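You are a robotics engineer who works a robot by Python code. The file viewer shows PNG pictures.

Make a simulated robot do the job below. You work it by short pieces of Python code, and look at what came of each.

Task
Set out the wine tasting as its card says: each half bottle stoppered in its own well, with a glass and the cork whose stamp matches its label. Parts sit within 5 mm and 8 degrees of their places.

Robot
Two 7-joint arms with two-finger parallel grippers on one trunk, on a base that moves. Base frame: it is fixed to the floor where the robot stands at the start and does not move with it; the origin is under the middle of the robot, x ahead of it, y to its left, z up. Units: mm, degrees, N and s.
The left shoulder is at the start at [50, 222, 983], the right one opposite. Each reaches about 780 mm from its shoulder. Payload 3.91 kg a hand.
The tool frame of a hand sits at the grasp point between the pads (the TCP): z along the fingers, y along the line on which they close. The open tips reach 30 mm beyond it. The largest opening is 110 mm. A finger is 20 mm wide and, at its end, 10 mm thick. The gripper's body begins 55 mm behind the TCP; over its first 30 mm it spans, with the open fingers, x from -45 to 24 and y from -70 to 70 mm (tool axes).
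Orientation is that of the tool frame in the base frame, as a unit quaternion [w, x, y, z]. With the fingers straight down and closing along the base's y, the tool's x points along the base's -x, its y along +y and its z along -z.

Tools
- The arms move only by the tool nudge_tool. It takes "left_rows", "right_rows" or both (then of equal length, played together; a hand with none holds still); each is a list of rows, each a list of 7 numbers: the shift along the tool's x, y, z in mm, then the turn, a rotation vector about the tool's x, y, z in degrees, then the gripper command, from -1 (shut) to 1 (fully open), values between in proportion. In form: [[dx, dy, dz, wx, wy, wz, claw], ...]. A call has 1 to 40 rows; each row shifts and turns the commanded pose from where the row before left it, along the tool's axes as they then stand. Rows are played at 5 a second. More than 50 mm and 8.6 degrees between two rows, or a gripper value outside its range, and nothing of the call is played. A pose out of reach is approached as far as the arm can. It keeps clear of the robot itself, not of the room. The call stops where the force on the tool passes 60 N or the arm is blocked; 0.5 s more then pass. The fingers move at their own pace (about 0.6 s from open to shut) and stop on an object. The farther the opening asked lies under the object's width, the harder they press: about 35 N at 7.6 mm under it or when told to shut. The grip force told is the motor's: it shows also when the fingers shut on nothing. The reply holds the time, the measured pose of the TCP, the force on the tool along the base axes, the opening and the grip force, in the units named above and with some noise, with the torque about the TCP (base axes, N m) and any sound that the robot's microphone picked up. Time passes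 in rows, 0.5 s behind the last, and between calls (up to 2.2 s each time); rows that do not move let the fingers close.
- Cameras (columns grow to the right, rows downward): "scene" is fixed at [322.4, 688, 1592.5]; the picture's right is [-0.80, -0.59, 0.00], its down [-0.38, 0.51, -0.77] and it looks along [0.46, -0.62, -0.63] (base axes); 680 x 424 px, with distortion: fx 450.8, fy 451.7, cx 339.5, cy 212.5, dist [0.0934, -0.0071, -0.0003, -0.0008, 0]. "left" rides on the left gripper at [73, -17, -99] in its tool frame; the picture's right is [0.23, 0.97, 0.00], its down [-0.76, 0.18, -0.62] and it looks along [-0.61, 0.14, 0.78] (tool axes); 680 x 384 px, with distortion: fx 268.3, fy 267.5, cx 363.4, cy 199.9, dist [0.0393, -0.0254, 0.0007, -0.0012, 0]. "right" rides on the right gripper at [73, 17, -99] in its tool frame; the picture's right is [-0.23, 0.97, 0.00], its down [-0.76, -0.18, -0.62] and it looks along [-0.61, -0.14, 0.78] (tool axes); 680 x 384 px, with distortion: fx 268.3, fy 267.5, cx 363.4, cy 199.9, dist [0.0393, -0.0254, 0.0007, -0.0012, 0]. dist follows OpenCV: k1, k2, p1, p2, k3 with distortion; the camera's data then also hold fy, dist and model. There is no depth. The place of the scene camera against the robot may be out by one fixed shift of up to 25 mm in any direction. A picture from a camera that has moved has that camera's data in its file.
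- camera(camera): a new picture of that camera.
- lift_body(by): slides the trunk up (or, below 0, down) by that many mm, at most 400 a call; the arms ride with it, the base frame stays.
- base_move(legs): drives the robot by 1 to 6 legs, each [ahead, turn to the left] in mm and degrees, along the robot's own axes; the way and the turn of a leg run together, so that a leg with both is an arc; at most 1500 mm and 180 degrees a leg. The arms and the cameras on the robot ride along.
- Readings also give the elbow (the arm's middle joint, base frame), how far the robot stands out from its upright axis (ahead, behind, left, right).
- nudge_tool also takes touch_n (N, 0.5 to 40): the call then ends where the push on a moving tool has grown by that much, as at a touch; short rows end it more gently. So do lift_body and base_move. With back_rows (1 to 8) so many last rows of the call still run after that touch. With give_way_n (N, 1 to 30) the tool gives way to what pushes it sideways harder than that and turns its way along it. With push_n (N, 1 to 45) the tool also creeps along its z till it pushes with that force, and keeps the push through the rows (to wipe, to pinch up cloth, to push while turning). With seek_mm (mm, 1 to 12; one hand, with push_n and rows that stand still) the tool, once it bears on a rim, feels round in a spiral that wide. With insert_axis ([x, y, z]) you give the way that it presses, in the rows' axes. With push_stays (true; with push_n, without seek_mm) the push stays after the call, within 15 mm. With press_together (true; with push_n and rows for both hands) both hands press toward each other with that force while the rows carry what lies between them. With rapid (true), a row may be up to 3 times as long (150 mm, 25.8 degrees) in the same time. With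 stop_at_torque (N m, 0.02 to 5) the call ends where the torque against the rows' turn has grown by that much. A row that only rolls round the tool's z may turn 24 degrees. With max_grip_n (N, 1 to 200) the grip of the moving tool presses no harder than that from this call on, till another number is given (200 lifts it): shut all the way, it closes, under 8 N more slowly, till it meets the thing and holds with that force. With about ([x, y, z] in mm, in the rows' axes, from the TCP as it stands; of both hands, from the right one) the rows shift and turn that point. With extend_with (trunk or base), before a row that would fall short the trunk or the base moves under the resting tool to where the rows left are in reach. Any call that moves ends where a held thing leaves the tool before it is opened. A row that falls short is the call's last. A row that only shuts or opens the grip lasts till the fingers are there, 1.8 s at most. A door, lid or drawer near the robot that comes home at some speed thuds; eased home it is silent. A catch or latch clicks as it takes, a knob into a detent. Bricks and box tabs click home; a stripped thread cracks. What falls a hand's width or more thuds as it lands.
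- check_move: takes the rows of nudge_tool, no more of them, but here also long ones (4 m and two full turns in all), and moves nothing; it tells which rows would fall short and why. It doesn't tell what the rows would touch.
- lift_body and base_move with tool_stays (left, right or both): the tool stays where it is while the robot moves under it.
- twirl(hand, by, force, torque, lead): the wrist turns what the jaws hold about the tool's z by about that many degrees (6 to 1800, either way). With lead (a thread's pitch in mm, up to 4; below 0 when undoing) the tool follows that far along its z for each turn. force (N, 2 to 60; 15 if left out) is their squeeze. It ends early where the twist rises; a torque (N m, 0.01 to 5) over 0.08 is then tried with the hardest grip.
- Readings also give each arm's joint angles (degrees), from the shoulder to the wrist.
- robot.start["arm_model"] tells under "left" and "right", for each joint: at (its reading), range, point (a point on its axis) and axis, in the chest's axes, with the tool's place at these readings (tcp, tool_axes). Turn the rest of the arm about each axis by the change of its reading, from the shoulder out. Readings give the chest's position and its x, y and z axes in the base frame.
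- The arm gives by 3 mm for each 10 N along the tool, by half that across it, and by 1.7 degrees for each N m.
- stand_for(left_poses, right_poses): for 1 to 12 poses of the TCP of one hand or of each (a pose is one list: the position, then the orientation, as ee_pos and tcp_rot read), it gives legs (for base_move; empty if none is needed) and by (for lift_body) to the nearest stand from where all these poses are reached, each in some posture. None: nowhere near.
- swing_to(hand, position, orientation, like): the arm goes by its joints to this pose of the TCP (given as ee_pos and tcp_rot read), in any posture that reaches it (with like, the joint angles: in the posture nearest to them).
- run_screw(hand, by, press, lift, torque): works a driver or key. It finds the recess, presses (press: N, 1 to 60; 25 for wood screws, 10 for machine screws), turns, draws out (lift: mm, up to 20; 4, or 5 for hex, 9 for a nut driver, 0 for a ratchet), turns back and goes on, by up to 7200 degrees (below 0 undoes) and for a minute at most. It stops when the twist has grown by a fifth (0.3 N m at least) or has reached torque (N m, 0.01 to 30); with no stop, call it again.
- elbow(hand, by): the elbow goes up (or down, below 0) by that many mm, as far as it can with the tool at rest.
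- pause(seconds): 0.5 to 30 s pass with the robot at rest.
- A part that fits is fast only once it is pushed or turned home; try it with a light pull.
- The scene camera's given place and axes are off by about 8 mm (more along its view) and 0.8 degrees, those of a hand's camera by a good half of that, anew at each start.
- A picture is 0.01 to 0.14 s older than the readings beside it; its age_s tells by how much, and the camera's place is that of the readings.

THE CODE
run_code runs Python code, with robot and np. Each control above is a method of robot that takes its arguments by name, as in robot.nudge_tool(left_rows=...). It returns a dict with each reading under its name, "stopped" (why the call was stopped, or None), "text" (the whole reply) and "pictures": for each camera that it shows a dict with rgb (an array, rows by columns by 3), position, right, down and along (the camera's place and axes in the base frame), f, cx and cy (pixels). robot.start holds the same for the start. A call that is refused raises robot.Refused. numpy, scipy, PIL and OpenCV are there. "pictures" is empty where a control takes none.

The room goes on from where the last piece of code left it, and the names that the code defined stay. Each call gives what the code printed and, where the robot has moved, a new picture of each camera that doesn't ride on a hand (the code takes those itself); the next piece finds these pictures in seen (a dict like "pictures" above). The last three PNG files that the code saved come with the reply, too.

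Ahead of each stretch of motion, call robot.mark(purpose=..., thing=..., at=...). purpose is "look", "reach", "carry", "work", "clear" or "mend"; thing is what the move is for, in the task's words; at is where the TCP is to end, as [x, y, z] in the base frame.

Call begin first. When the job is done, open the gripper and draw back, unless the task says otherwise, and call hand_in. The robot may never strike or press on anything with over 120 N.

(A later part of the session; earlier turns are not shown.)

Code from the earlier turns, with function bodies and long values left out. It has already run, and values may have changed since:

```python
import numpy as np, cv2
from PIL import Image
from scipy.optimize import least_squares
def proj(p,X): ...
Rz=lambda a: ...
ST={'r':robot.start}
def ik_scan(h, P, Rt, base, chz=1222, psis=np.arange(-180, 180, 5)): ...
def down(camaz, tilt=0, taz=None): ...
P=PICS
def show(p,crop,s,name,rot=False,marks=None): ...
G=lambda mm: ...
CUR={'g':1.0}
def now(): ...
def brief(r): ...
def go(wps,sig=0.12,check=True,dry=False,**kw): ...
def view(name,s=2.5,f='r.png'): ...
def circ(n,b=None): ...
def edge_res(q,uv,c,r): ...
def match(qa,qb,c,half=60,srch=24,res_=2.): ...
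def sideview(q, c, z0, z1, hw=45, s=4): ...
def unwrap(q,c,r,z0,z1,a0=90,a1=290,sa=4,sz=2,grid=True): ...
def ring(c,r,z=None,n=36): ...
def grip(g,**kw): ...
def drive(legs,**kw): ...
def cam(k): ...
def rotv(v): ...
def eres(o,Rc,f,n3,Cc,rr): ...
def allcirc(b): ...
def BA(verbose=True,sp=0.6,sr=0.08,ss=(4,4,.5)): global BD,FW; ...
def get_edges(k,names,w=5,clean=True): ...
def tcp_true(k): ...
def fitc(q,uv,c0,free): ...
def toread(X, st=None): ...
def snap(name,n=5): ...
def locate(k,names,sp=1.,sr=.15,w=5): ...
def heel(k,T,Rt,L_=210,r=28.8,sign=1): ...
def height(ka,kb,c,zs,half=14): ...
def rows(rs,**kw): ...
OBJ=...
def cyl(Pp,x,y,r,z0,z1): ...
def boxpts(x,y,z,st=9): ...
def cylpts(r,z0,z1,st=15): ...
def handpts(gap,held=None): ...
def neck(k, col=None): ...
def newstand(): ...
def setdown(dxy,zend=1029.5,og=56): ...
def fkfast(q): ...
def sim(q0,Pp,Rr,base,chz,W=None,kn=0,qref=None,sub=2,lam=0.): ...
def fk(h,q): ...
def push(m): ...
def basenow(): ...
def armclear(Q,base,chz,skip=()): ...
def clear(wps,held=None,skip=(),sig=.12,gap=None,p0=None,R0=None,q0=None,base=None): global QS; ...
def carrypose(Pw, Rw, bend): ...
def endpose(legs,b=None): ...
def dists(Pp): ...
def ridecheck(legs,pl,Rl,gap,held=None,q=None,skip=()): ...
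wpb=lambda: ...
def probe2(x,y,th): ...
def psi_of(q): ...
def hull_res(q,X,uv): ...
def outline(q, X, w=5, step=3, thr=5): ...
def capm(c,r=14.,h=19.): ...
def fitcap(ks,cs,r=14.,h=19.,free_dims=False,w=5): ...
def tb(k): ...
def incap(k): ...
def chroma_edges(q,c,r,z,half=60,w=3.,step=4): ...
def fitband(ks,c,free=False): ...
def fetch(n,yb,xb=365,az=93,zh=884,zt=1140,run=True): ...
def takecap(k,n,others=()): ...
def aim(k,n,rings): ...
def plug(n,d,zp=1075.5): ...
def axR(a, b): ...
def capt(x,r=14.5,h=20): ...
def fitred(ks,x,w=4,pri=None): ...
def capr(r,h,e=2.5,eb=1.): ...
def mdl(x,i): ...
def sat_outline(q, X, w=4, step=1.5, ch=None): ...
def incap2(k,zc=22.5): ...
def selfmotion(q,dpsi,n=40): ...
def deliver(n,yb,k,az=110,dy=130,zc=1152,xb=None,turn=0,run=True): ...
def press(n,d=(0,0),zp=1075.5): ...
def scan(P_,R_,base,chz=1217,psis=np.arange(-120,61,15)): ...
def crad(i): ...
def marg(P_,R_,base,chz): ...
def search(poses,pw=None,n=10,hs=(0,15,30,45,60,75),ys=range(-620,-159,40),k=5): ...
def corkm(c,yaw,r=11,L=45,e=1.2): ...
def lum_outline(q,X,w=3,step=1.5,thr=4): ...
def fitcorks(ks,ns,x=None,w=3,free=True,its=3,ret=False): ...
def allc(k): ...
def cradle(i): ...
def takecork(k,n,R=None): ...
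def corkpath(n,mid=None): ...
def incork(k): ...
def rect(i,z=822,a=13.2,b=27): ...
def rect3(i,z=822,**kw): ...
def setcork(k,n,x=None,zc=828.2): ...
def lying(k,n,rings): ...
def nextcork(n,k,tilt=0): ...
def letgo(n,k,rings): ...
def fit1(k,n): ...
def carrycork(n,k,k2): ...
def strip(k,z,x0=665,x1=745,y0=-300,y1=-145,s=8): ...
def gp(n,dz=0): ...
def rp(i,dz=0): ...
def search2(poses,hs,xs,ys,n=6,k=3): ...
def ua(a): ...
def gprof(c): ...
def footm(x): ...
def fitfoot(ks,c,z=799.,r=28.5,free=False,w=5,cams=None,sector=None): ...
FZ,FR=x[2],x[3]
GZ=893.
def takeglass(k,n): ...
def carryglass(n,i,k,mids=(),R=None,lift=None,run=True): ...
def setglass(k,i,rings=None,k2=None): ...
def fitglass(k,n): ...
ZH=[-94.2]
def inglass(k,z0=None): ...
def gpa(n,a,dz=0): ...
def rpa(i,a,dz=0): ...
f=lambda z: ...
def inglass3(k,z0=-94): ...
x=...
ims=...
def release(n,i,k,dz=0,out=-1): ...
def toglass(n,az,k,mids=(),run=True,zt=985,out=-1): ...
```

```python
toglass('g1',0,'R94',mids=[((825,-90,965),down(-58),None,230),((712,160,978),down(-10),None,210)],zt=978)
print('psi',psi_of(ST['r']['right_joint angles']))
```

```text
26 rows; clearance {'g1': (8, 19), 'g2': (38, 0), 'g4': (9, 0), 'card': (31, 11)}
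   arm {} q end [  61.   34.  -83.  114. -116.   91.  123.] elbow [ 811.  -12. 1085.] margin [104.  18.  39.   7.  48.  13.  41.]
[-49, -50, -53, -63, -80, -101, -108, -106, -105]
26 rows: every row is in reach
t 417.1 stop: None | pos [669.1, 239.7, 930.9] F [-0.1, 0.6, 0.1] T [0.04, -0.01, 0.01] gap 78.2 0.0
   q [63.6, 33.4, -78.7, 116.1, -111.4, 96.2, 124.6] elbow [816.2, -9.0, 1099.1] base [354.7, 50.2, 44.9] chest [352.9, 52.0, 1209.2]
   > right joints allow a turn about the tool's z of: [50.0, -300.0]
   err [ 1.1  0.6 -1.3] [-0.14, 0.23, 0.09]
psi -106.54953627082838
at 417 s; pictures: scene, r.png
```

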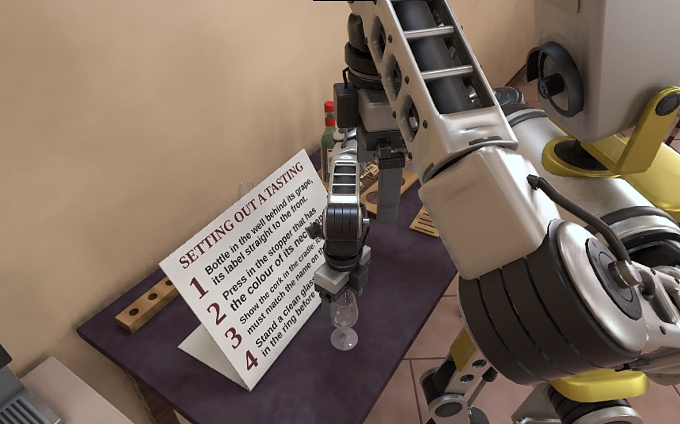

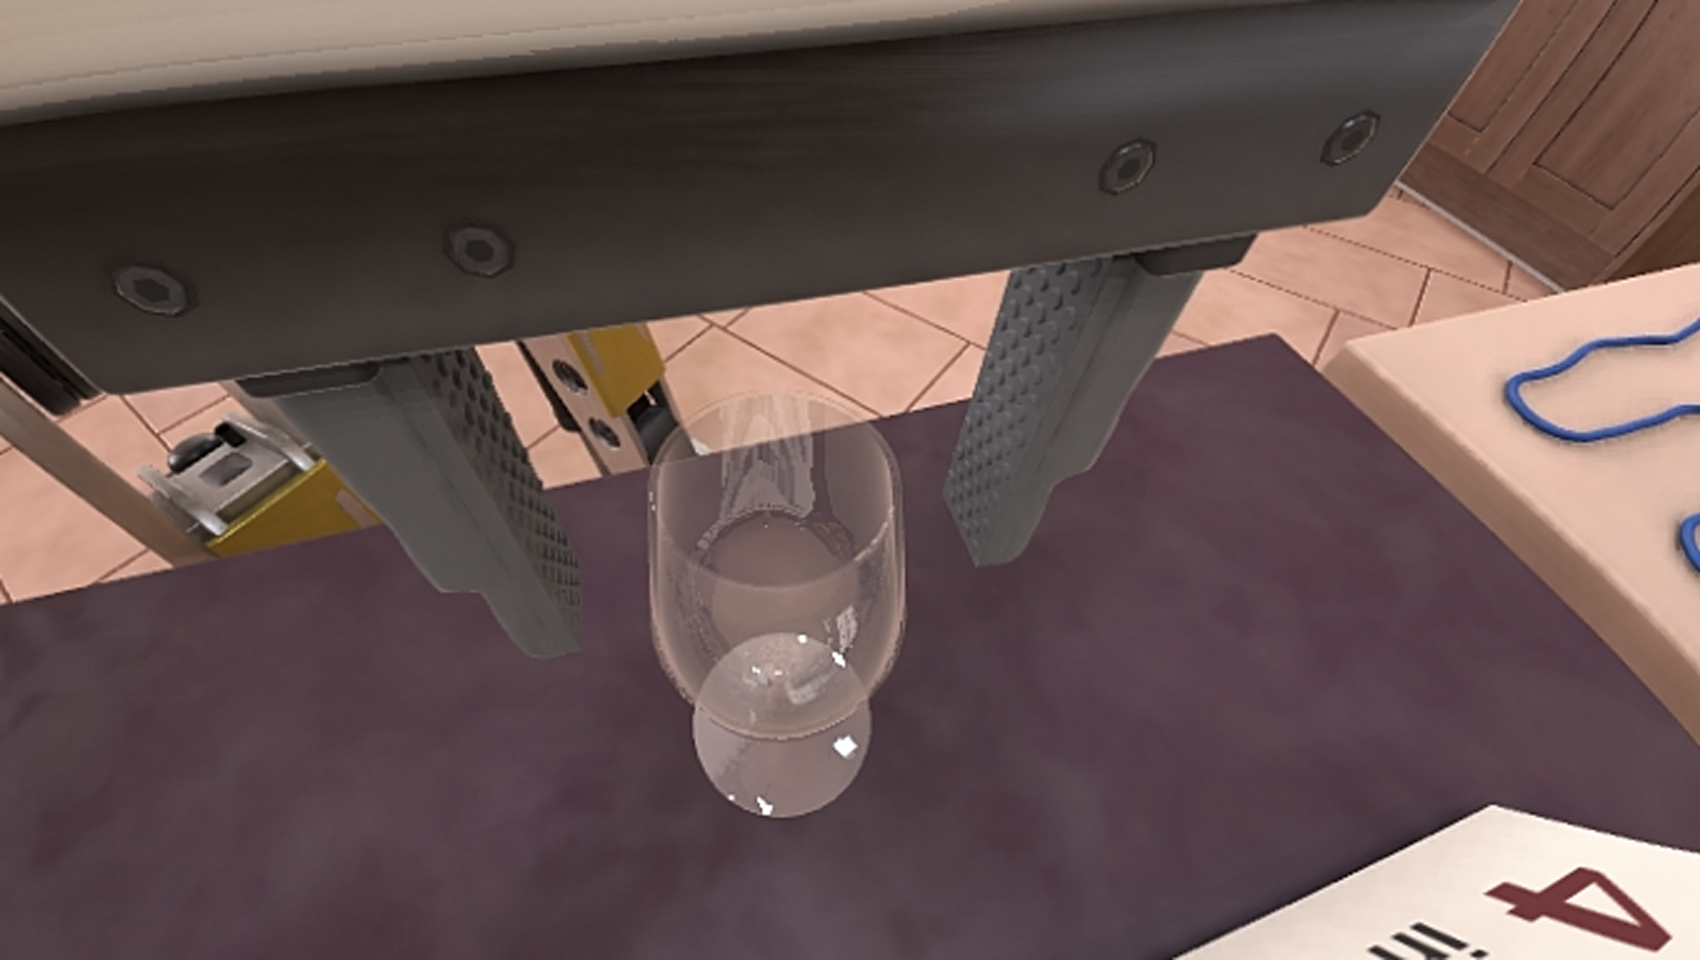

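```python
fitglass('R94','g1'); assert takeglass('R94','g1'); ZH[0]=-(now()[0][2]-FZ); print(ZH); snap('R95'); inglass3('R95')
p=CUR['p']
mids=[((686,195,928),None,None,120),((742,55,930),down(-30),None,190),((795,-55,948),down(-52),None,190),((852,-190,950),down(-72),None,190)]
carryglass('g1',2,'R96',mids=mids,run=False)
```

```text
foot [666.63, 239.67, 799.48, 28.85] rms 0.19 [151]
t 418.6 stop: None | pos [667.5, 240.2, 892.3] F [-0.2, -0.5, 0.0] T [0.0, 0.04, 0.03] gap 78.2 0.0
   q [59.8, 33.0, -81.6, 113.3, -116.5, 92.1, 123.2] elbow [804.6, -12.2, 1083.1] base [354.7, 50.2, 44.9] chest [352.9, 52.1, 1209.2]
   > right joints allow a turn about the tool's z of: [60.0, -300.0]
   err [ 0.6 -0.2 -0.9] [-0.11, 0.05, 0.06]
t 420.5 stop: None | pos [667.3, 240.2, 892.3] F [-0.1, 1.7, 0.5] T [-0.01, 0.01, 0.01] gap 57.8 10.0
   q [59.8, 33.0, -81.6, 113.3, -116.6, 92.1, 123.2] elbow [807.1, -12.4, 1083.1] base [354.7, 50.2, 44.9] chest [352.9, 52.0, 1209.2]
   > left_mean force: [0.01, -0.02, -0.06]
   > right_mean force: [-0.02, 0.19, 0.15]
   > right joints allow a turn about the tool's z of: [60.0, -300.0]
   d [ 0.1 -0.1 -0.4] [0.02, 0.09, 0.02]
[np.float64(-92.69167628234788)]
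R95 [-0.25, 0.32, -93.62, 28.85] rms 0.12
25 rows; clearance {'g4': (36, 24), 'card': (14, 11)}
   arm {} q end [ 56. 122. -99. 104. -79.  49.  93.] elbow [ 647. -339. 1286.] margin [109.  21.  48.   6.  47.  21.  37.]
[-107, -106, -103, -93, -77, -64, -57, -53, -51]
25 rows: every row is in reach
   foot over board min 835.0
not run
at 421 s; pictures: scene
```

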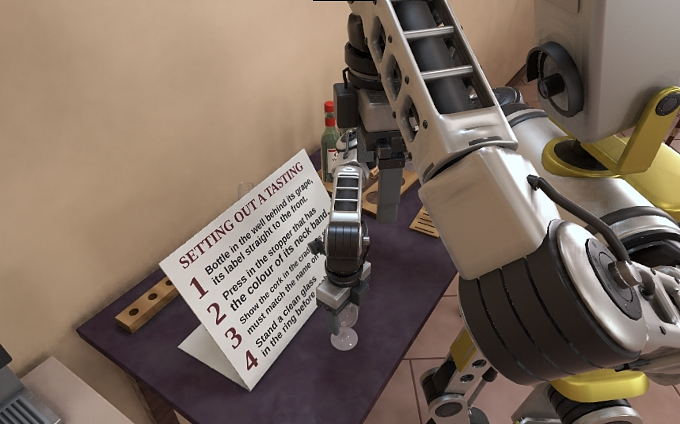

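```python
ZH[0]=-93.6
mids=[((684,195,932),None,None,120),((738,55,938),down(-28),None,170),((778,-50,950),down(-48),None,170),((850,-190,950),down(-72),None,190)]
obj=OBJ.pop('g1'); h=np.r_[circ('r2')[0][:2],930]; wp=[(CUR['p']+[0,0,14],None,None,45)]+mids+[(h,None,None,150)]; a=clear(wp,'g',gap=58,sig=.16,skip=('top',)); OBJ['g1']=obj
if a>=18 and 144-QS[:,3].max()>3: carryglass('g1',2,'R96',mids=mids)
```

```text
23 rows; clearance {'g4': (42, 22), 'card': (24, 11)}
   arm {} q end [ 56. 124. -96. 105. -78.  52.  92.] elbow [ 639. -340. 1292.] margin [108.  23.  51.   4.  47.  20.  38.]
26 rows; clearance {'g4': (36, 25), 'card': (24, 11)}
   arm {} q end [ 56. 122. -99. 104. -79.  50.  93.] elbow [ 647. -339. 1286.] margin [108.  21.  48.   4.  47.  20.  38.]
[-107, -106, -104, -95, -81, -66, -59, -55, -52]
26 rows: every row is in reach
   foot over board min 835.0
t 425.8 stop: None | pos [861.7, -278.5, 929.3] F [-0.1, -0.6, -0.5] T [-0.01, -0.04, 0.02] gap 57.8 10.1
   q [57.2, 124.5, -97.0, 104.8, -78.9, 52.6, 92.6] elbow [633.3, -341.8, 1291.2] base [354.7, 50.2, 44.9] chest [354.1, 52.6, 1210.5]
   > right joints allow a turn about the tool's z of: [80.0, -260.0]
   err [-0.6 -0.4 -0.8] [0.03, 0.21, 0.01]
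at 426 s; pictures: scene, r.png
```

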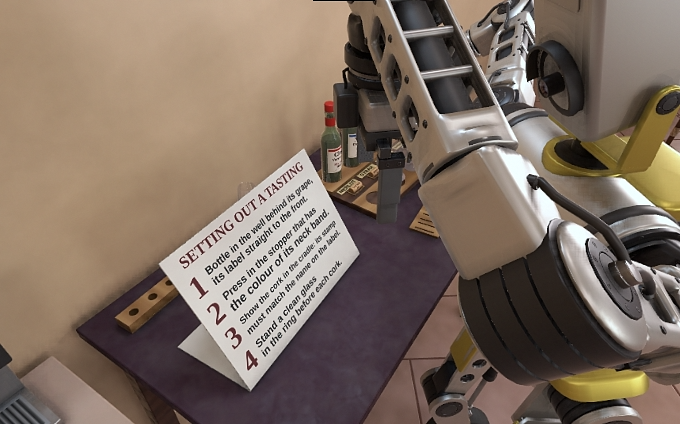

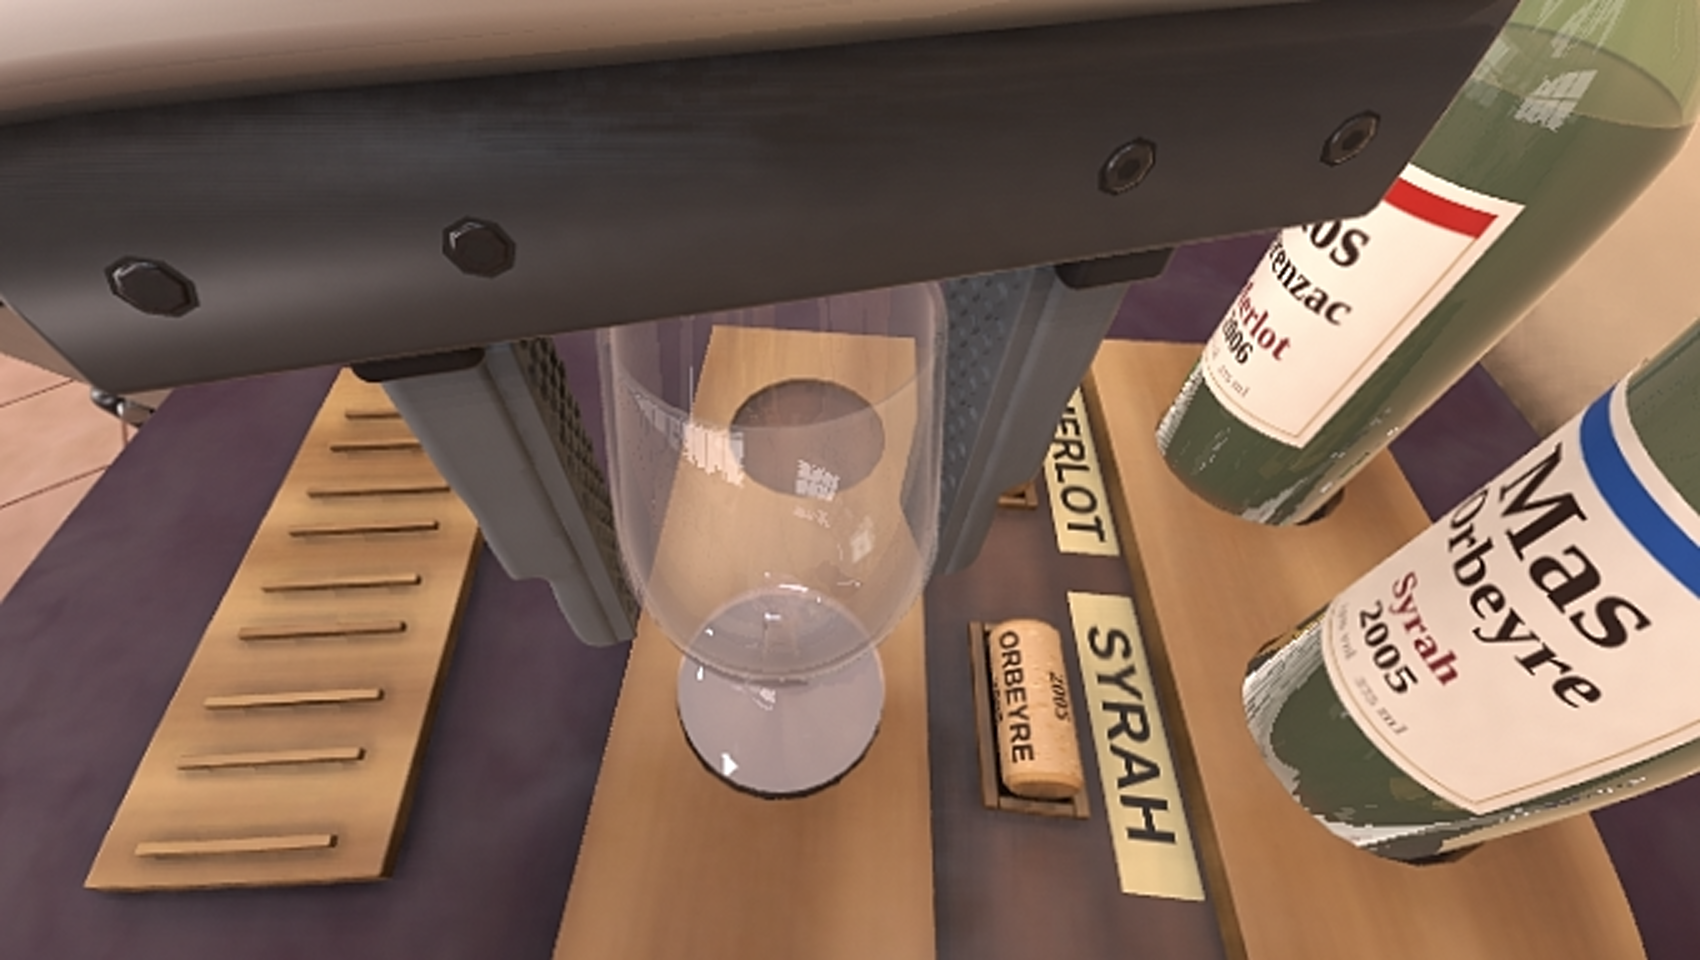

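```python
T,Rt=locate('R96','r2 r1',w=6); x=inglass3('R96'); c2,r2_=circ('r2')
show(P['R96'],(310,45,425,165),7,'b.png',True,np.vstack([proj(cam('R96'),ring(c2,r2_,c2[2],48)),proj(P['_t'],footm(x)[::2])]))
print(T,T+Rt@(x[:3]*[1,-1,-1])-c2)
```

```text
R96 r2 37 off [-1.03, 2.42]; R96 r1 42 off [-0.84, 2.73]; 
   dp [0.78, -2.02, -0.4, -0.06, -0.07, 0.05] rms 0.28
R96 [-0.21, 0.29, -94.17, 28.85] rms 0.17
[ 862.  -281.5  929.1] [ 0.5 -2.5 13.3]
at 426 s; pictures: b.png
```

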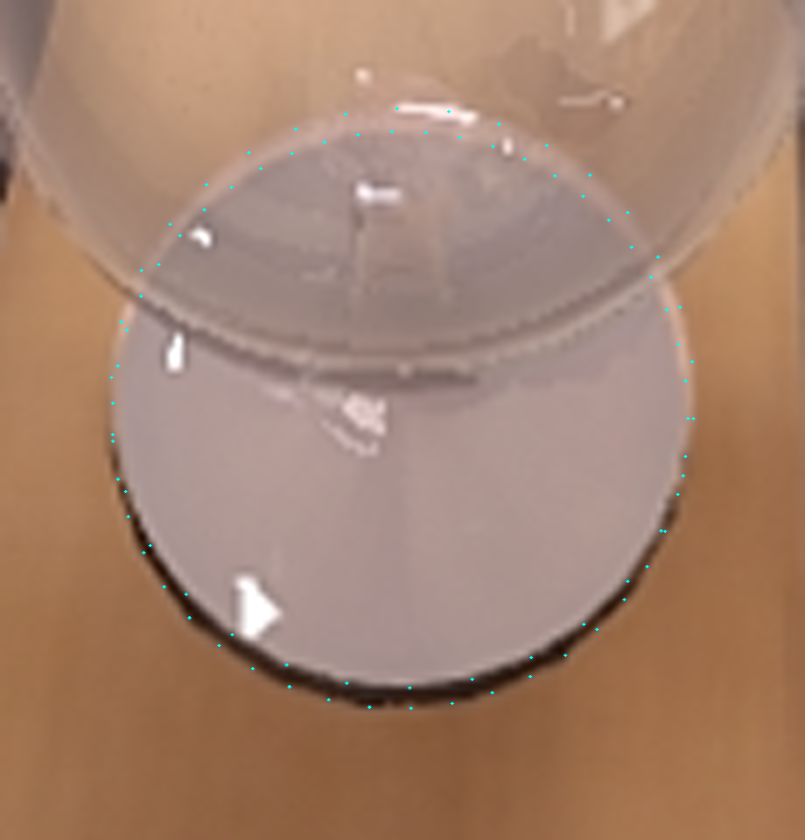

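```python
ZH[0]=-93.9
def setglass(k,i,rings,k2,add=(0,0,0)):
    T,Rt=tcp_true(k); x=inglass(k); ft=T+Rt@(x[:3]*[1,-1,-1]); c=circ('r%d'%i)[0]; d=np.r_[c[:2],817.5]-ft+add; print('   foot',ft,'shift',d); assert np.hypot(*d[:2])<6
    p=CUR['p']+d
    r=go([(p+[0,0,10],None,None,18),(p,None,None,13)],sig=.08,touch_n=2.5)
    snap(k2); T,Rt=locate(k2,rings,w=5); x=inglass(k2); ft=T+Rt@(x[:3]*[1,-1,-1]); e=ft-np.r_[c[:2],819.2]; print('   foot off',e,'F',r['right_ft_force'])
    show(P[k2],(310,45,425,165),6,'a.png',True); return e
e=setglass('R96',2,'r2 r1','R97',add=(0,.5,0))
```

```text
foot [-0.14, 0.27, -93.9, 28.85] rms 0.18 [175]
   foot [ 862.4 -281.5  835.2] shift [ -0.6   3.1 -17.7]
t 427.7 stop: None | pos [862.6, -275.9, 911.7] F [0.6, -0.3, -0.5] T [-0.01, 0.0, -0.04] gap 57.8 9.6
   q [56.8, 122.1, -99.4, 104.1, -79.8, 49.6, 93.9] elbow [647.8, -341.1, 1284.9] base [354.7, 50.2, 44.9] chest [354.0, 52.7, 1210.6]
   > right joints allow a turn about the tool's z of: [80.0, -260.0]
   err [ 1.3  0.6 -0.3] [0.1, 0.11, -0.01]
R97 r2 46 off [-0.52, 1.91]; R97 r1 45 off [-0.36, 1.62]; 
   dp [0.5, -2.0, -0.02, 0.05, -0.03, 0.08] rms 0.23
   foot [-0.2, 0.29, -93.9, 28.85] rms 0.22 [174]
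   foot off [ 0.4  1.1 -1.3] F [0.6, -0.3, -0.5]
at 428 s; pictures: scene, a.png
```

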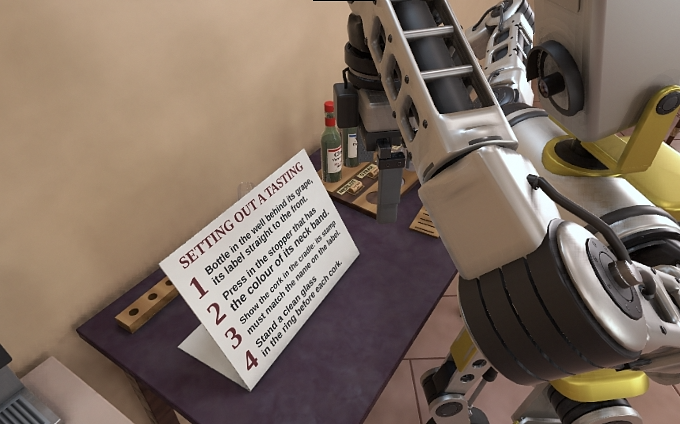

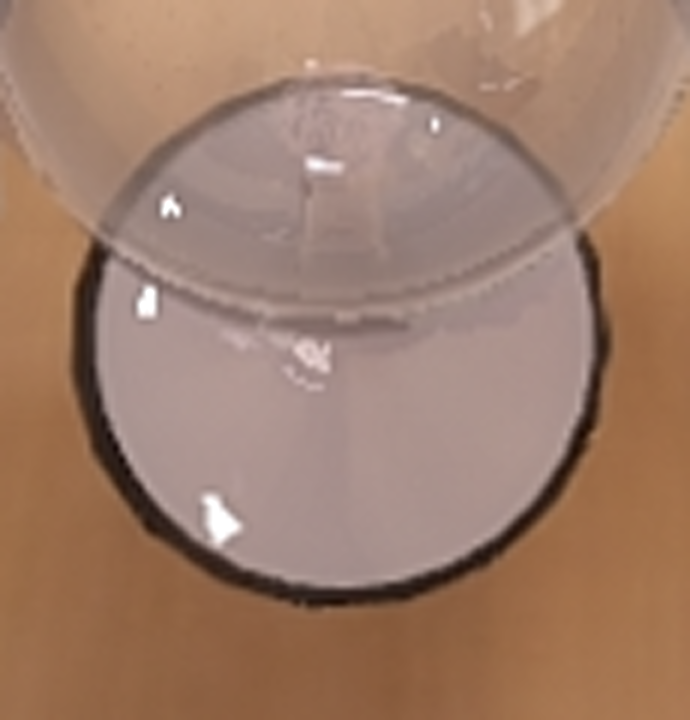

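```python
release('g1',2,'R98',dz=1.)
for az in (-75,-60,-45):
    mids=[((885,-125,965),down(-80),None,180),((965,-62,975),down(-88),None,180),((1050,10,978),down(az-5),None,180)]
    toglass('g5',az,'R99',mids=mids,zt=978,run=False)
```

```text
t 428.5 stop: None | pos [860.6, -276.5, 910.4] F [0.5, -0.7, 0.3] T [-0.01, 0.02, 0.0] gap 77.6 0.0
   q [57.0, 121.9, -99.8, 103.6, -79.1, 49.7, 93.0] elbow [647.7, -337.6, 1286.3] base [354.7, 50.2, 44.9] chest [353.9, 52.7, 1210.5]
   > left_mean force: [0.04, -0.11, 0.38]
   > right_mean force: [-0.01, -0.02, 0.32]
   > right joints allow a turn about the tool's z of: [80.0, -260.0]
R98 r2 47 off [-1.34, 1.87]; 
   dp [1.07, -1.32, -0.8, -0.08, -0.06, -0.02] rms 0.19
   foot [862.18, -278.3, 819.2, 28.85] rms 0.16 [174]
   stands [0.3 0.7]
23 rows; clearance {'g5': (9, 16), 'red': (27, 10), 'g4': (34, 0), 'g1': (10, 1), 'card': (14, 12), 'wall': (30, 22)}
   arm {'card': (0, 23), 'wall': (53, 17)} q end [  68.   42.  -65.   31. -107.   81.  108.] elbow [ 833.  -43. 1131.] margin [96. 23. 47. 27. 57. 23. 35.]
[-51, -53, -62, -76, -92, -104, -105, -104]
23 rows: every row is in reach
not run
23 rows; clearance {'g5': (8, 16), 'red': (25, 10), 'g4': (34, 0), 'g1': (10, 1), 'card': (19, 12), 'wall': (30, 16)}
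   arm {'card': (0, 23), 'wall': (53, 17)} q end [  68.   42.  -65.   31. -107.   81.   93.] elbow [ 833.  -43. 1131.] margin [96. 23. 47. 27. 57. 23. 35.]
[-51, -53, -62, -76, -92, -104, -105, -104]
23 rows: every row is in reach
not run
25 rows; clearance {'g5': (8, 18), 'red': (25, 10), 'g4': (34, 0), 'g1': (10, 1), 'card': (31, 13), 'wall': (30, 18)}
   arm {'card': (0, 25), 'wall': (53, 19)} q end [  68.   42.  -66.   31. -106.   81.   78.] elbow [ 833.  -43. 1132.] margin [96. 23. 47. 27. 57. 23. 35.]
[-51, -53, -62, -76, -88, -98, -105, -104, -103]
25 rows: every row is in reach
not run
at 429 s; pictures: scene, a.png
```

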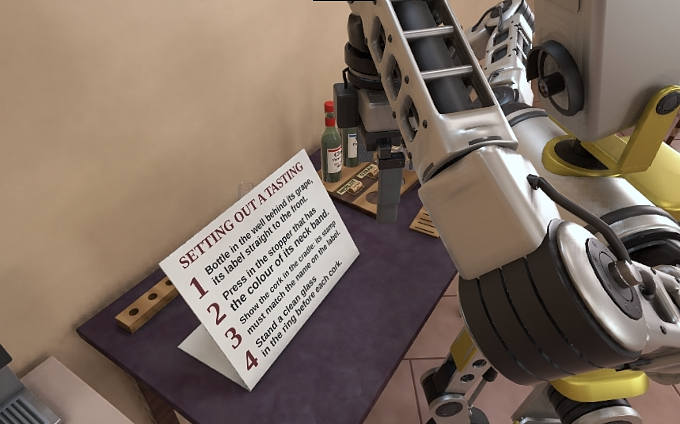

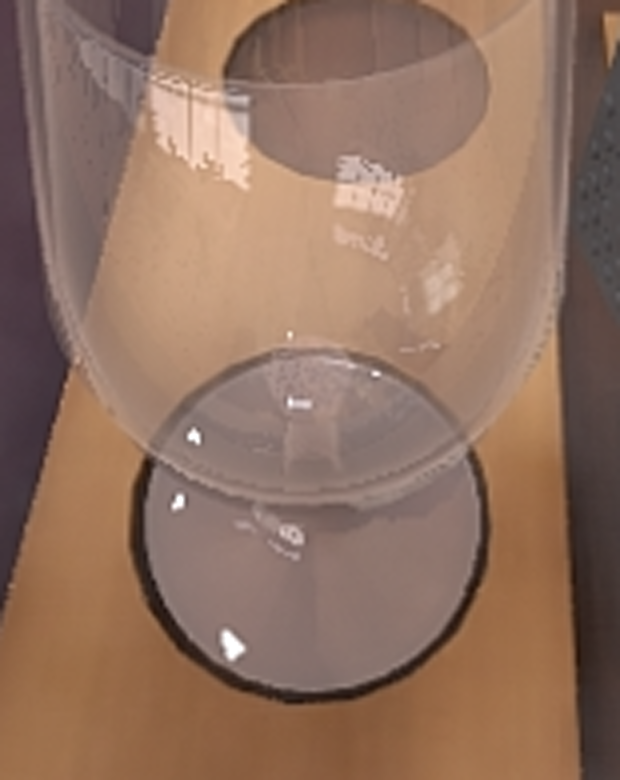

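```python
b,chz=basenow(); g=np.array([*OBJ['g5'][1:3],GZ])
def armcl(q):
    pts=fk('right',q)[2]@Rz(b[2]).T+[b[0],b[1],chz]; S,E,W=pts[1],pts[3],pts[5]; t=np.linspace(0,1,40)[:,None]
    return round((dists(np.vstack([S+(E-S)*t,E+(W-E)*t]))['card']-np.r_[[55]*40,[50]*40]).min())
for az,tl in ((-60,0),(-75,8),(-75,12),(-60,12)):
    R=down(az,tl); T=g-[0,0,15]-15*R[:,2]
    print(az,tl,[(int(psi),armcl(q),round(m)) for psi,q,E,m in ik_scan('right',T,R,b,chz,np.arange(-120,-29,15)) if q[5]>0])
```

```text
-60 0 [(-120, -9, 29), (-105, 0, 30), (-90, 8, 30), (-75, 16, 30), (-60, 23, 29), (-45, 29, 12)]
-75 8 [(-120, 0, 30), (-105, 8, 30), (-90, 15, 30), (-75, 21, 30), (-60, 26, 30), (-45, 31, 12)]
-75 12 [(-120, 5, 29), (-105, 12, 29), (-90, 19, 29), (-75, 24, 29), (-60, 28, 29), (-45, 32, 13)]
-60 12 [(-120, 4, 13), (-105, 6, 13), (-90, 9, 13), (-75, 11, 13), (-60, 13, 13), (-45, 15, 13), (-30, 16, 1)]
at 429 s; pictures: none, as the robot has not moved
```

```python
az=-48; p=CUR['p']; R=down(az); o=-CUR['R'][:,0]
mids=[((885,-125,965),down(-80),None,180),((965,-62,975),down(-86),None,180),((1050,10,980),down(az-5),None,180)]
wp=[(p+o*56+[0,0,30],None,None,110)]+mids+[(np.r_[g[:2],982],R,None,170),(np.r_[g[:2],940],None,None,100)]
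a=clear(wp,sig=.14,gap=78,skip=('top',)); go(wp,sig=.14,dry=True)
if a>7:
    robot.mark(purpose='reach',thing='glass',at=[float(v) for v in g])
    r=go(wp,sig=.14); snap('R99'); view('R99'); q=np.array(r['right_joint angles']); print('psi',psi_of(q),armcl(q))
    clear([(g,None,None,60)],gap=78,skip=('top',))
    Q=selfmotion(q,-55-psi_of(q),3); print('up',(fk('right',Q[-1])[2][3]-fk('right',Q[0])[2][3])[2],Q[-1].round())
```

```text
21 rows; clearance {'g5': (9, 18), 'red': (23, 10), 'g4': (34, 0), 'g1': (10, 1), 'card': (30, 13), 'wall': (34, 20)}
   arm {'card': (32, 21), 'wall': (53, 19)} q end [  72.   46.  -65.   39. -107.   87.   84.] elbow [ 838.  -59. 1149.] margin [96. 23. 47. 28. 57. 23. 37.]
21 rows: every row is in reach
t 433.1 stop: None | pos [1082.8, 93.4, 938.2] F [0.9, 0.6, -0.3] T [0.03, 0.02, 0.02] gap 77.6 0.1
   q [72.4, 45.7, -66.3, 38.6, -106.1, 87.2, 84.1] elbow [835.7, -58.0, 1148.4] base [354.7, 50.2, 44.9] chest [353.8, 53.2, 1207.1]
   > right joints allow a turn about the tool's z of: [90.0, -250.0]
   err [ 0.5 -0.2 -1. ] [-0.06, 0.09, 0.23]
psi -104.30856316410757 34
7 rows; clearance {'g5': (10, 6), 'wall': (34, 6)}
   arm {'card': (-1, 7), 'wall': (53, 3)} q end [  69.   42.  -66.   32. -106.   81.   81.] elbow [ 834.  -43. 1130.] margin [98. 65. 81. 30. 58. 28. 88.]
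up 63.298244169239354 [  94.   44. -129.   39.  -59.   71.   82.]
at 433 s; pictures: scene, r.png
```

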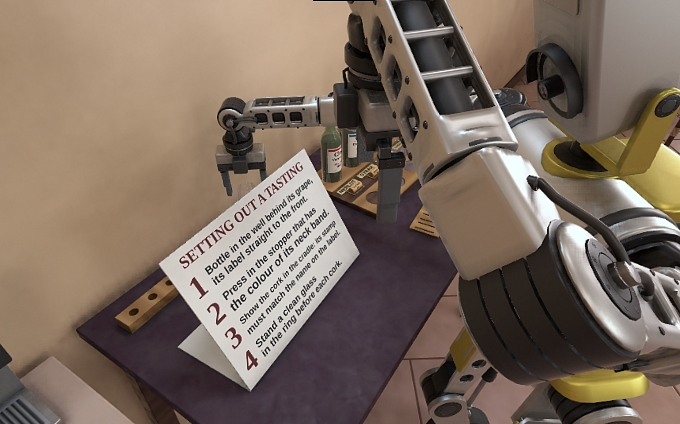

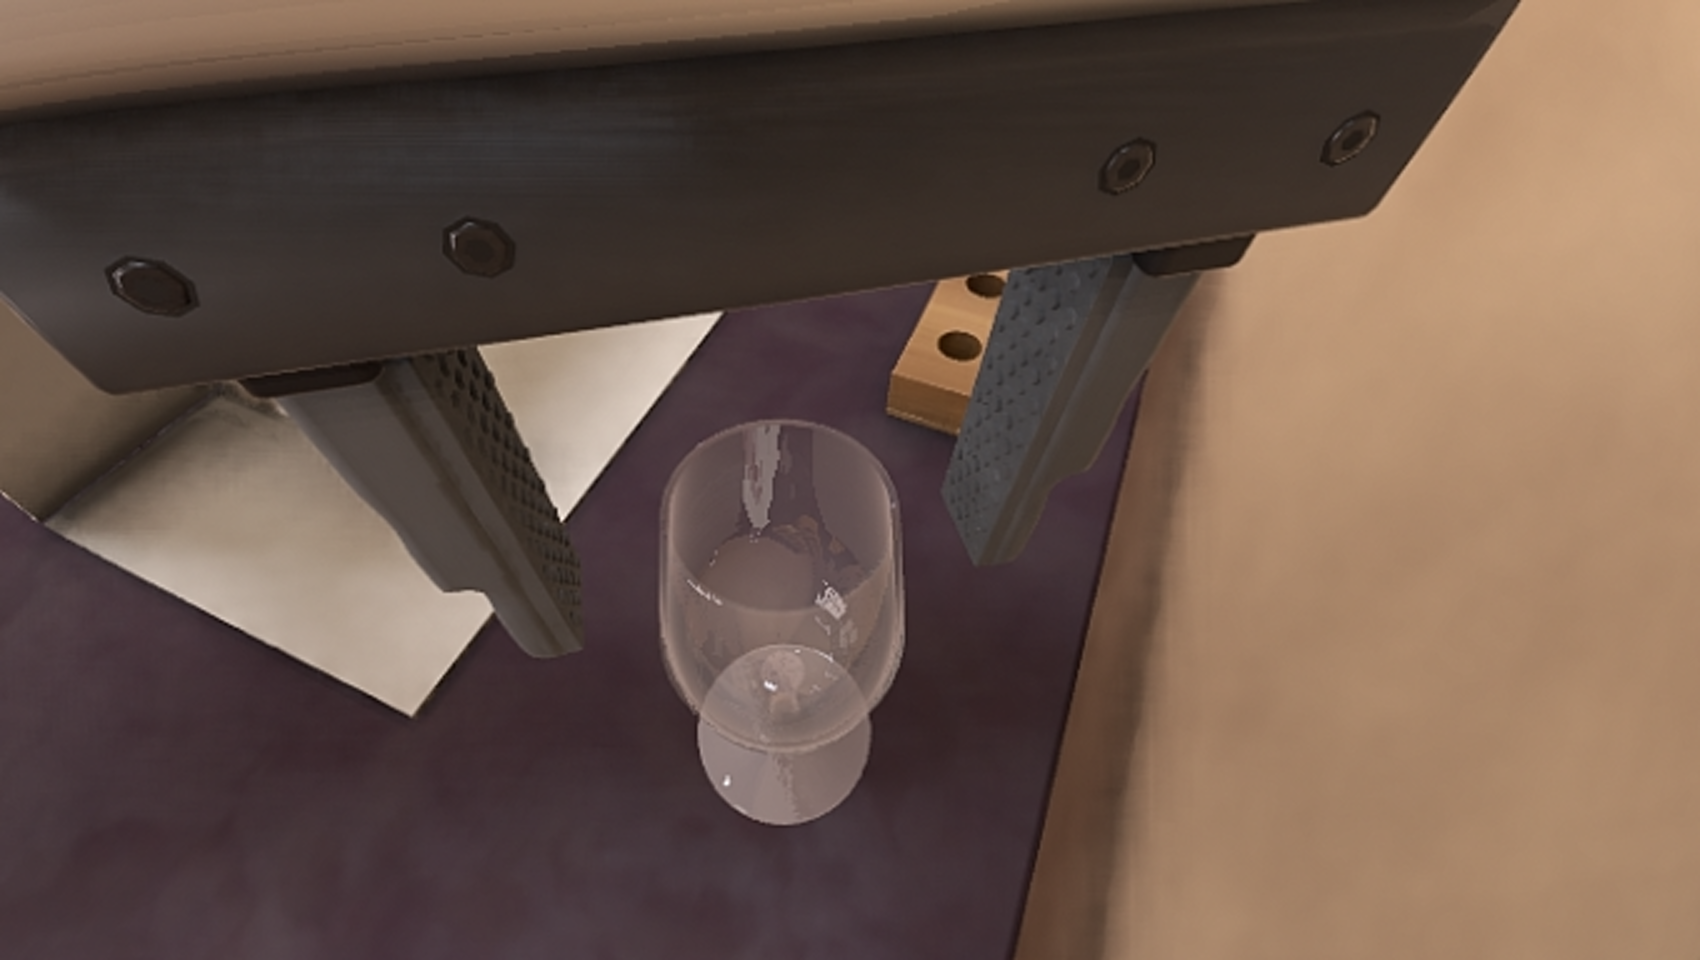

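```python
fitglass('R99','g5')
r=robot.elbow(hand='right',by=58); ST['r']=r; brief(r); print('psi',psi_of(r['right_joint angles']), now()[0]-CUR['p'])
snap('R100'); fitglass('R100','g5')
a=clear([(np.array([*OBJ['g5'][1:3],GZ]),None,None,60)],gap=78,skip=('top','g5')); print(a,armcl(QS[-1]))
if armcl(QS[-1])>=15:
    assert takeglass('R100','g5'); print('arm-card',armcl(np.array(ST['r']['right_joint angles']))); snap('R101'); inglass3('R101'); print(now()[0])
    p=CUR['p']
    mids=[(p+[-3,-8,62],None,None,110),((1045,5,957),down(-58),None,160),((960,-62,955),down(-86),None,170),((885,-130,950),None,None,170)]
    carryglass('g5',1,'R102',mids=mids,run=False)
```

```text
foot [1082.26, 94.89, 799.48, 28.85] rms 0.13 [143]
t 434.8 stop: None | pos [1082.8, 93.3, 938.1] F [-0.6, 0.2, 0.4] T [-0.05, 0.01, 0.03] gap 77.6 0.1
   q [91.5, 45.0, -120.1, 38.7, -66.0, 73.1, 83.2] elbow [845.9, -49.2, 1205.7] base [354.7, 50.2, 44.9] chest [354.1, 51.6, 1209.5]
psi -62.039659971954784 [ 0.2 -0.2 -0.6]
   foot [1082.14, 94.99, 799.48, 28.85] rms 0.12 [146]
7 rows; clearance {'wall': (34, 6)}
   arm {'card': (24, 7), 'wall': (52, 1)} q end [  84.   41. -119.   31.  -64.   70.   80.] elbow [ 841.  -33. 1175.] margin [78. 64. 27. 29. 98. 42. 89.]
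14 24
t 436.6 stop: None | pos [1083.9, 96.0, 893.0] F [-0.2, 0.7, 1.2] T [-0.01, 0.0, -0.01] gap 77.6 0.2
   q [83.5, 41.0, -117.9, 30.6, -63.9, 69.9, 79.6] elbow [840.1, -30.8, 1175.0] base [354.7, 50.2, 44.9] chest [354.1, 51.6, 1209.5]
   > right joints allow a turn about the tool's z of: [90.0, -250.0]
   err [ 1.9  0.  -0. ] [0.08, -0.05, 0.17]
t 438.3 stop: None | pos [1083.7, 96.1, 893.0] F [-0.5, 1.0, -0.3] T [0.01, 0.02, 0.01] gap 57.3 9.7
   q [83.5, 41.0, -117.9, 30.6, -63.9, 69.9, 79.6] elbow [840.1, -30.8, 1175.0] base [354.7, 50.2, 44.9] chest [354.1, 51.6, 1209.5]
   > left_mean force: [0.15, 0.07, 0.12]
   > right_mean force: [0.21, -0.16, 0.04]
   > right joints allow a turn about the tool's z of: [90.0, -250.0]
   d [ 0.7  0.1 -0. ] [0.07, -0.12, 0.08]
arm-card 23
R101 [-0.67, 0.04, -93.88, 28.85] rms 0.12
[1084.2   95.3  893. ]
22 rows; clearance {'red': (26, 11), 'g1': (36, 21), 'card': (34, 9), 'wall': (32, 0)}
   arm {'card': (22, 0), 'wall': (52, 1)} q end [ 111.  124. -122.  114. -106.   83.  126.] elbow [ 632. -348. 1145.] margin [55. 23. 20. 28. 58. 27. 35.]
[-60, -61, -64, -70, -81, -93, -95, -92]
22 rows: every row is in reach
   foot over board min 835.0
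not run
at 438 s; pictures: scene
```

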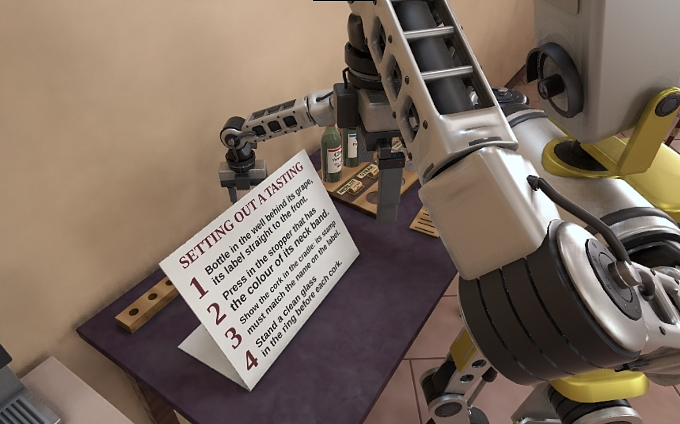

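```python
carryglass('g5',1,'R102',mids=mids)
T,Rt=locate('R102','r1',w=6); x=inglass3('R102'); c1,r1_=circ('r1')
show(P['R102'],(310,45,425,165),7,'b.png',True,np.vstack([proj(cam('R102'),ring(c1,r1_,c1[2],48)),proj(P['_t'],footm(x)[::2])]))
print(T,T+Rt@(x[:3]*[1,-1,-1])-c1)
```

```text
22 rows; clearance {'red': (26, 11), 'g1': (36, 21), 'card': (34, 9), 'wall': (32, 0)}
   arm {'card': (22, 0), 'wall': (52, 1)} q end [ 111.  124. -122.  114. -106.   83.  126.] elbow [ 632. -348. 1145.] margin [55. 23. 20. 28. 58. 27. 35.]
[-60, -61, -64, -70, -81, -93, -95, -92]
22 rows: every row is in reach
   foot over board min 835.0
t 442.7 stop: None | pos [862.0, -180.2, 929.7] F [0.1, 0.0, -0.1] T [-0.02, -0.02, 0.0] gap 57.3 9.7
   q [107.4, 123.3, -117.0, 115.5, -104.3, 83.1, 126.2] elbow [630.2, -349.8, 1157.9] base [354.7, 50.2, 44.9] chest [353.9, 52.1, 1211.1]
   > right joints allow a turn about the tool's z of: [50.0, -300.0]
   err [-0.4 -0.8  0. ] [0.22, 0.38, -0.32]
R102 r1 37 off [-1.2, 2.69]; 
   dp [0.92, -2.13, -0.64, -0.09, -0.07, -0.02] rms 0.32
R102 [-0.51, -0.12, -93.97, 28.85] rms 0.18
[ 862.8 -181.8  929.3] [ 0.6 -2.8 13.6]
at 443 s; pictures: scene, r.png, b.png
```

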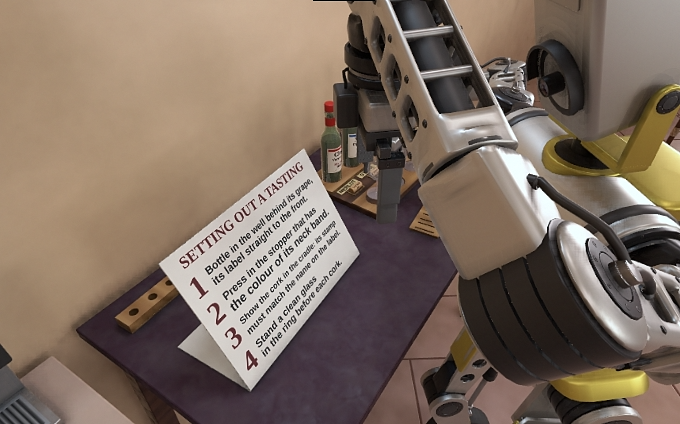

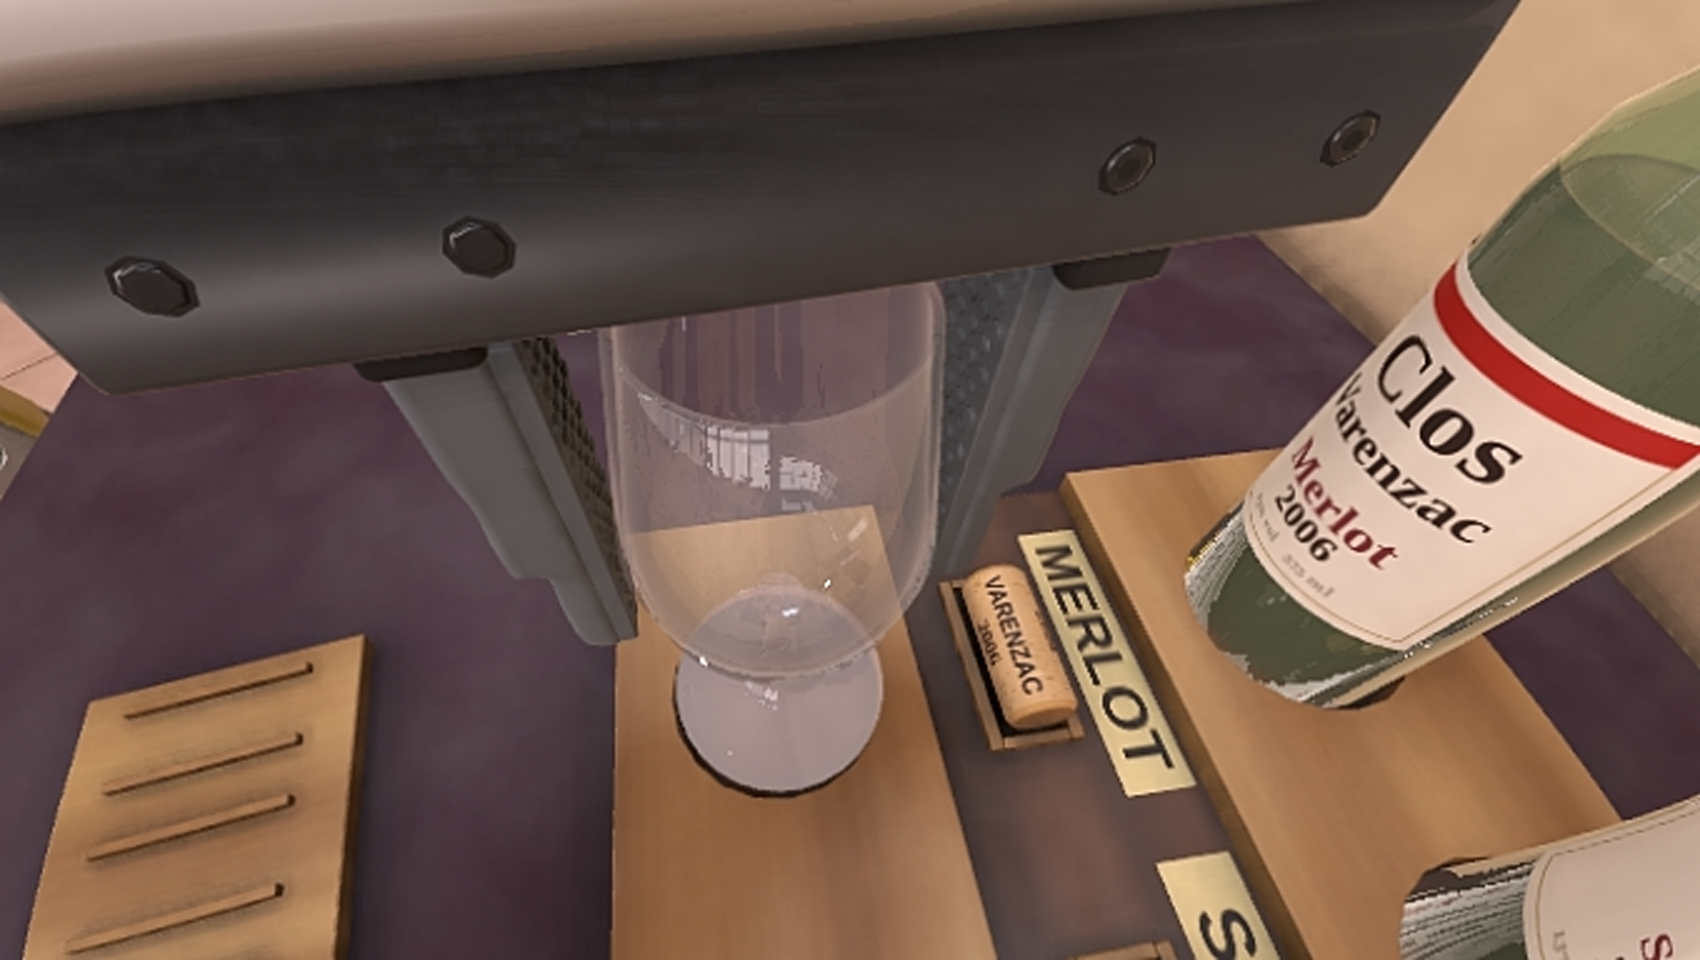

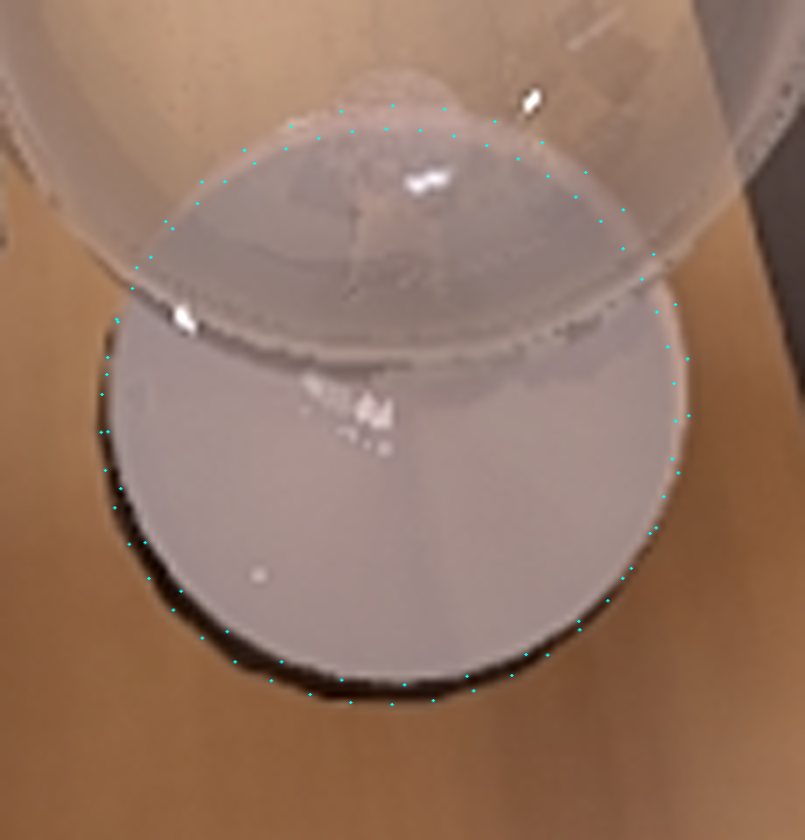

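```python
ZH[0]=-93.9
e=setglass('R102',1,'r1','R103',add=(0,0,-.6))
```

```text
foot [-0.49, -0.12, -93.9, 28.85] rms 0.20 [174]
   foot [ 863.  -181.8  835.4] shift [ -0.6   2.8 -18.5]
t 445.0 stop: stopped in row 8 (right hand): the force on the tool changed by as much as was asked; the commanded pose now lies on the row's line, as far along as the tool got | pos [860.6, -177.0, 912.7] F [-0.6, -1.1, -0.1] T [0.03, -0.01, 0.01] gap 57.3 9.8
   q [107.0, 122.2, -120.5, 114.8, -105.4, 79.5, 127.2] elbow [636.6, -351.2, 1159.2] base [354.7, 50.2, 44.9] chest [353.8, 52.2, 1211.1]
   > right joints allow a turn about the tool's z of: [60.0, -300.0]
   > stopped in row 8 (right hand): the force on the tool changed by as much as was asked; the commanded pose now lies on the row's line, as far along as the tool got
   err [-0.2  0.   1.1] [0.16, 0.07, -0.16]
R103 r1 47 off [-0.62, 2.0]; 
   dp [0.51, -1.51, -0.56, -0.08, -0.03, -0.02] rms 0.20
   foot [-0.66, -0.12, -93.9, 28.85] rms 0.19 [174]
   foot off [-0.5  0.7 -1.1] F [-0.6, -1.1, -0.1]
at 445 s; pictures: scene, a.png
```

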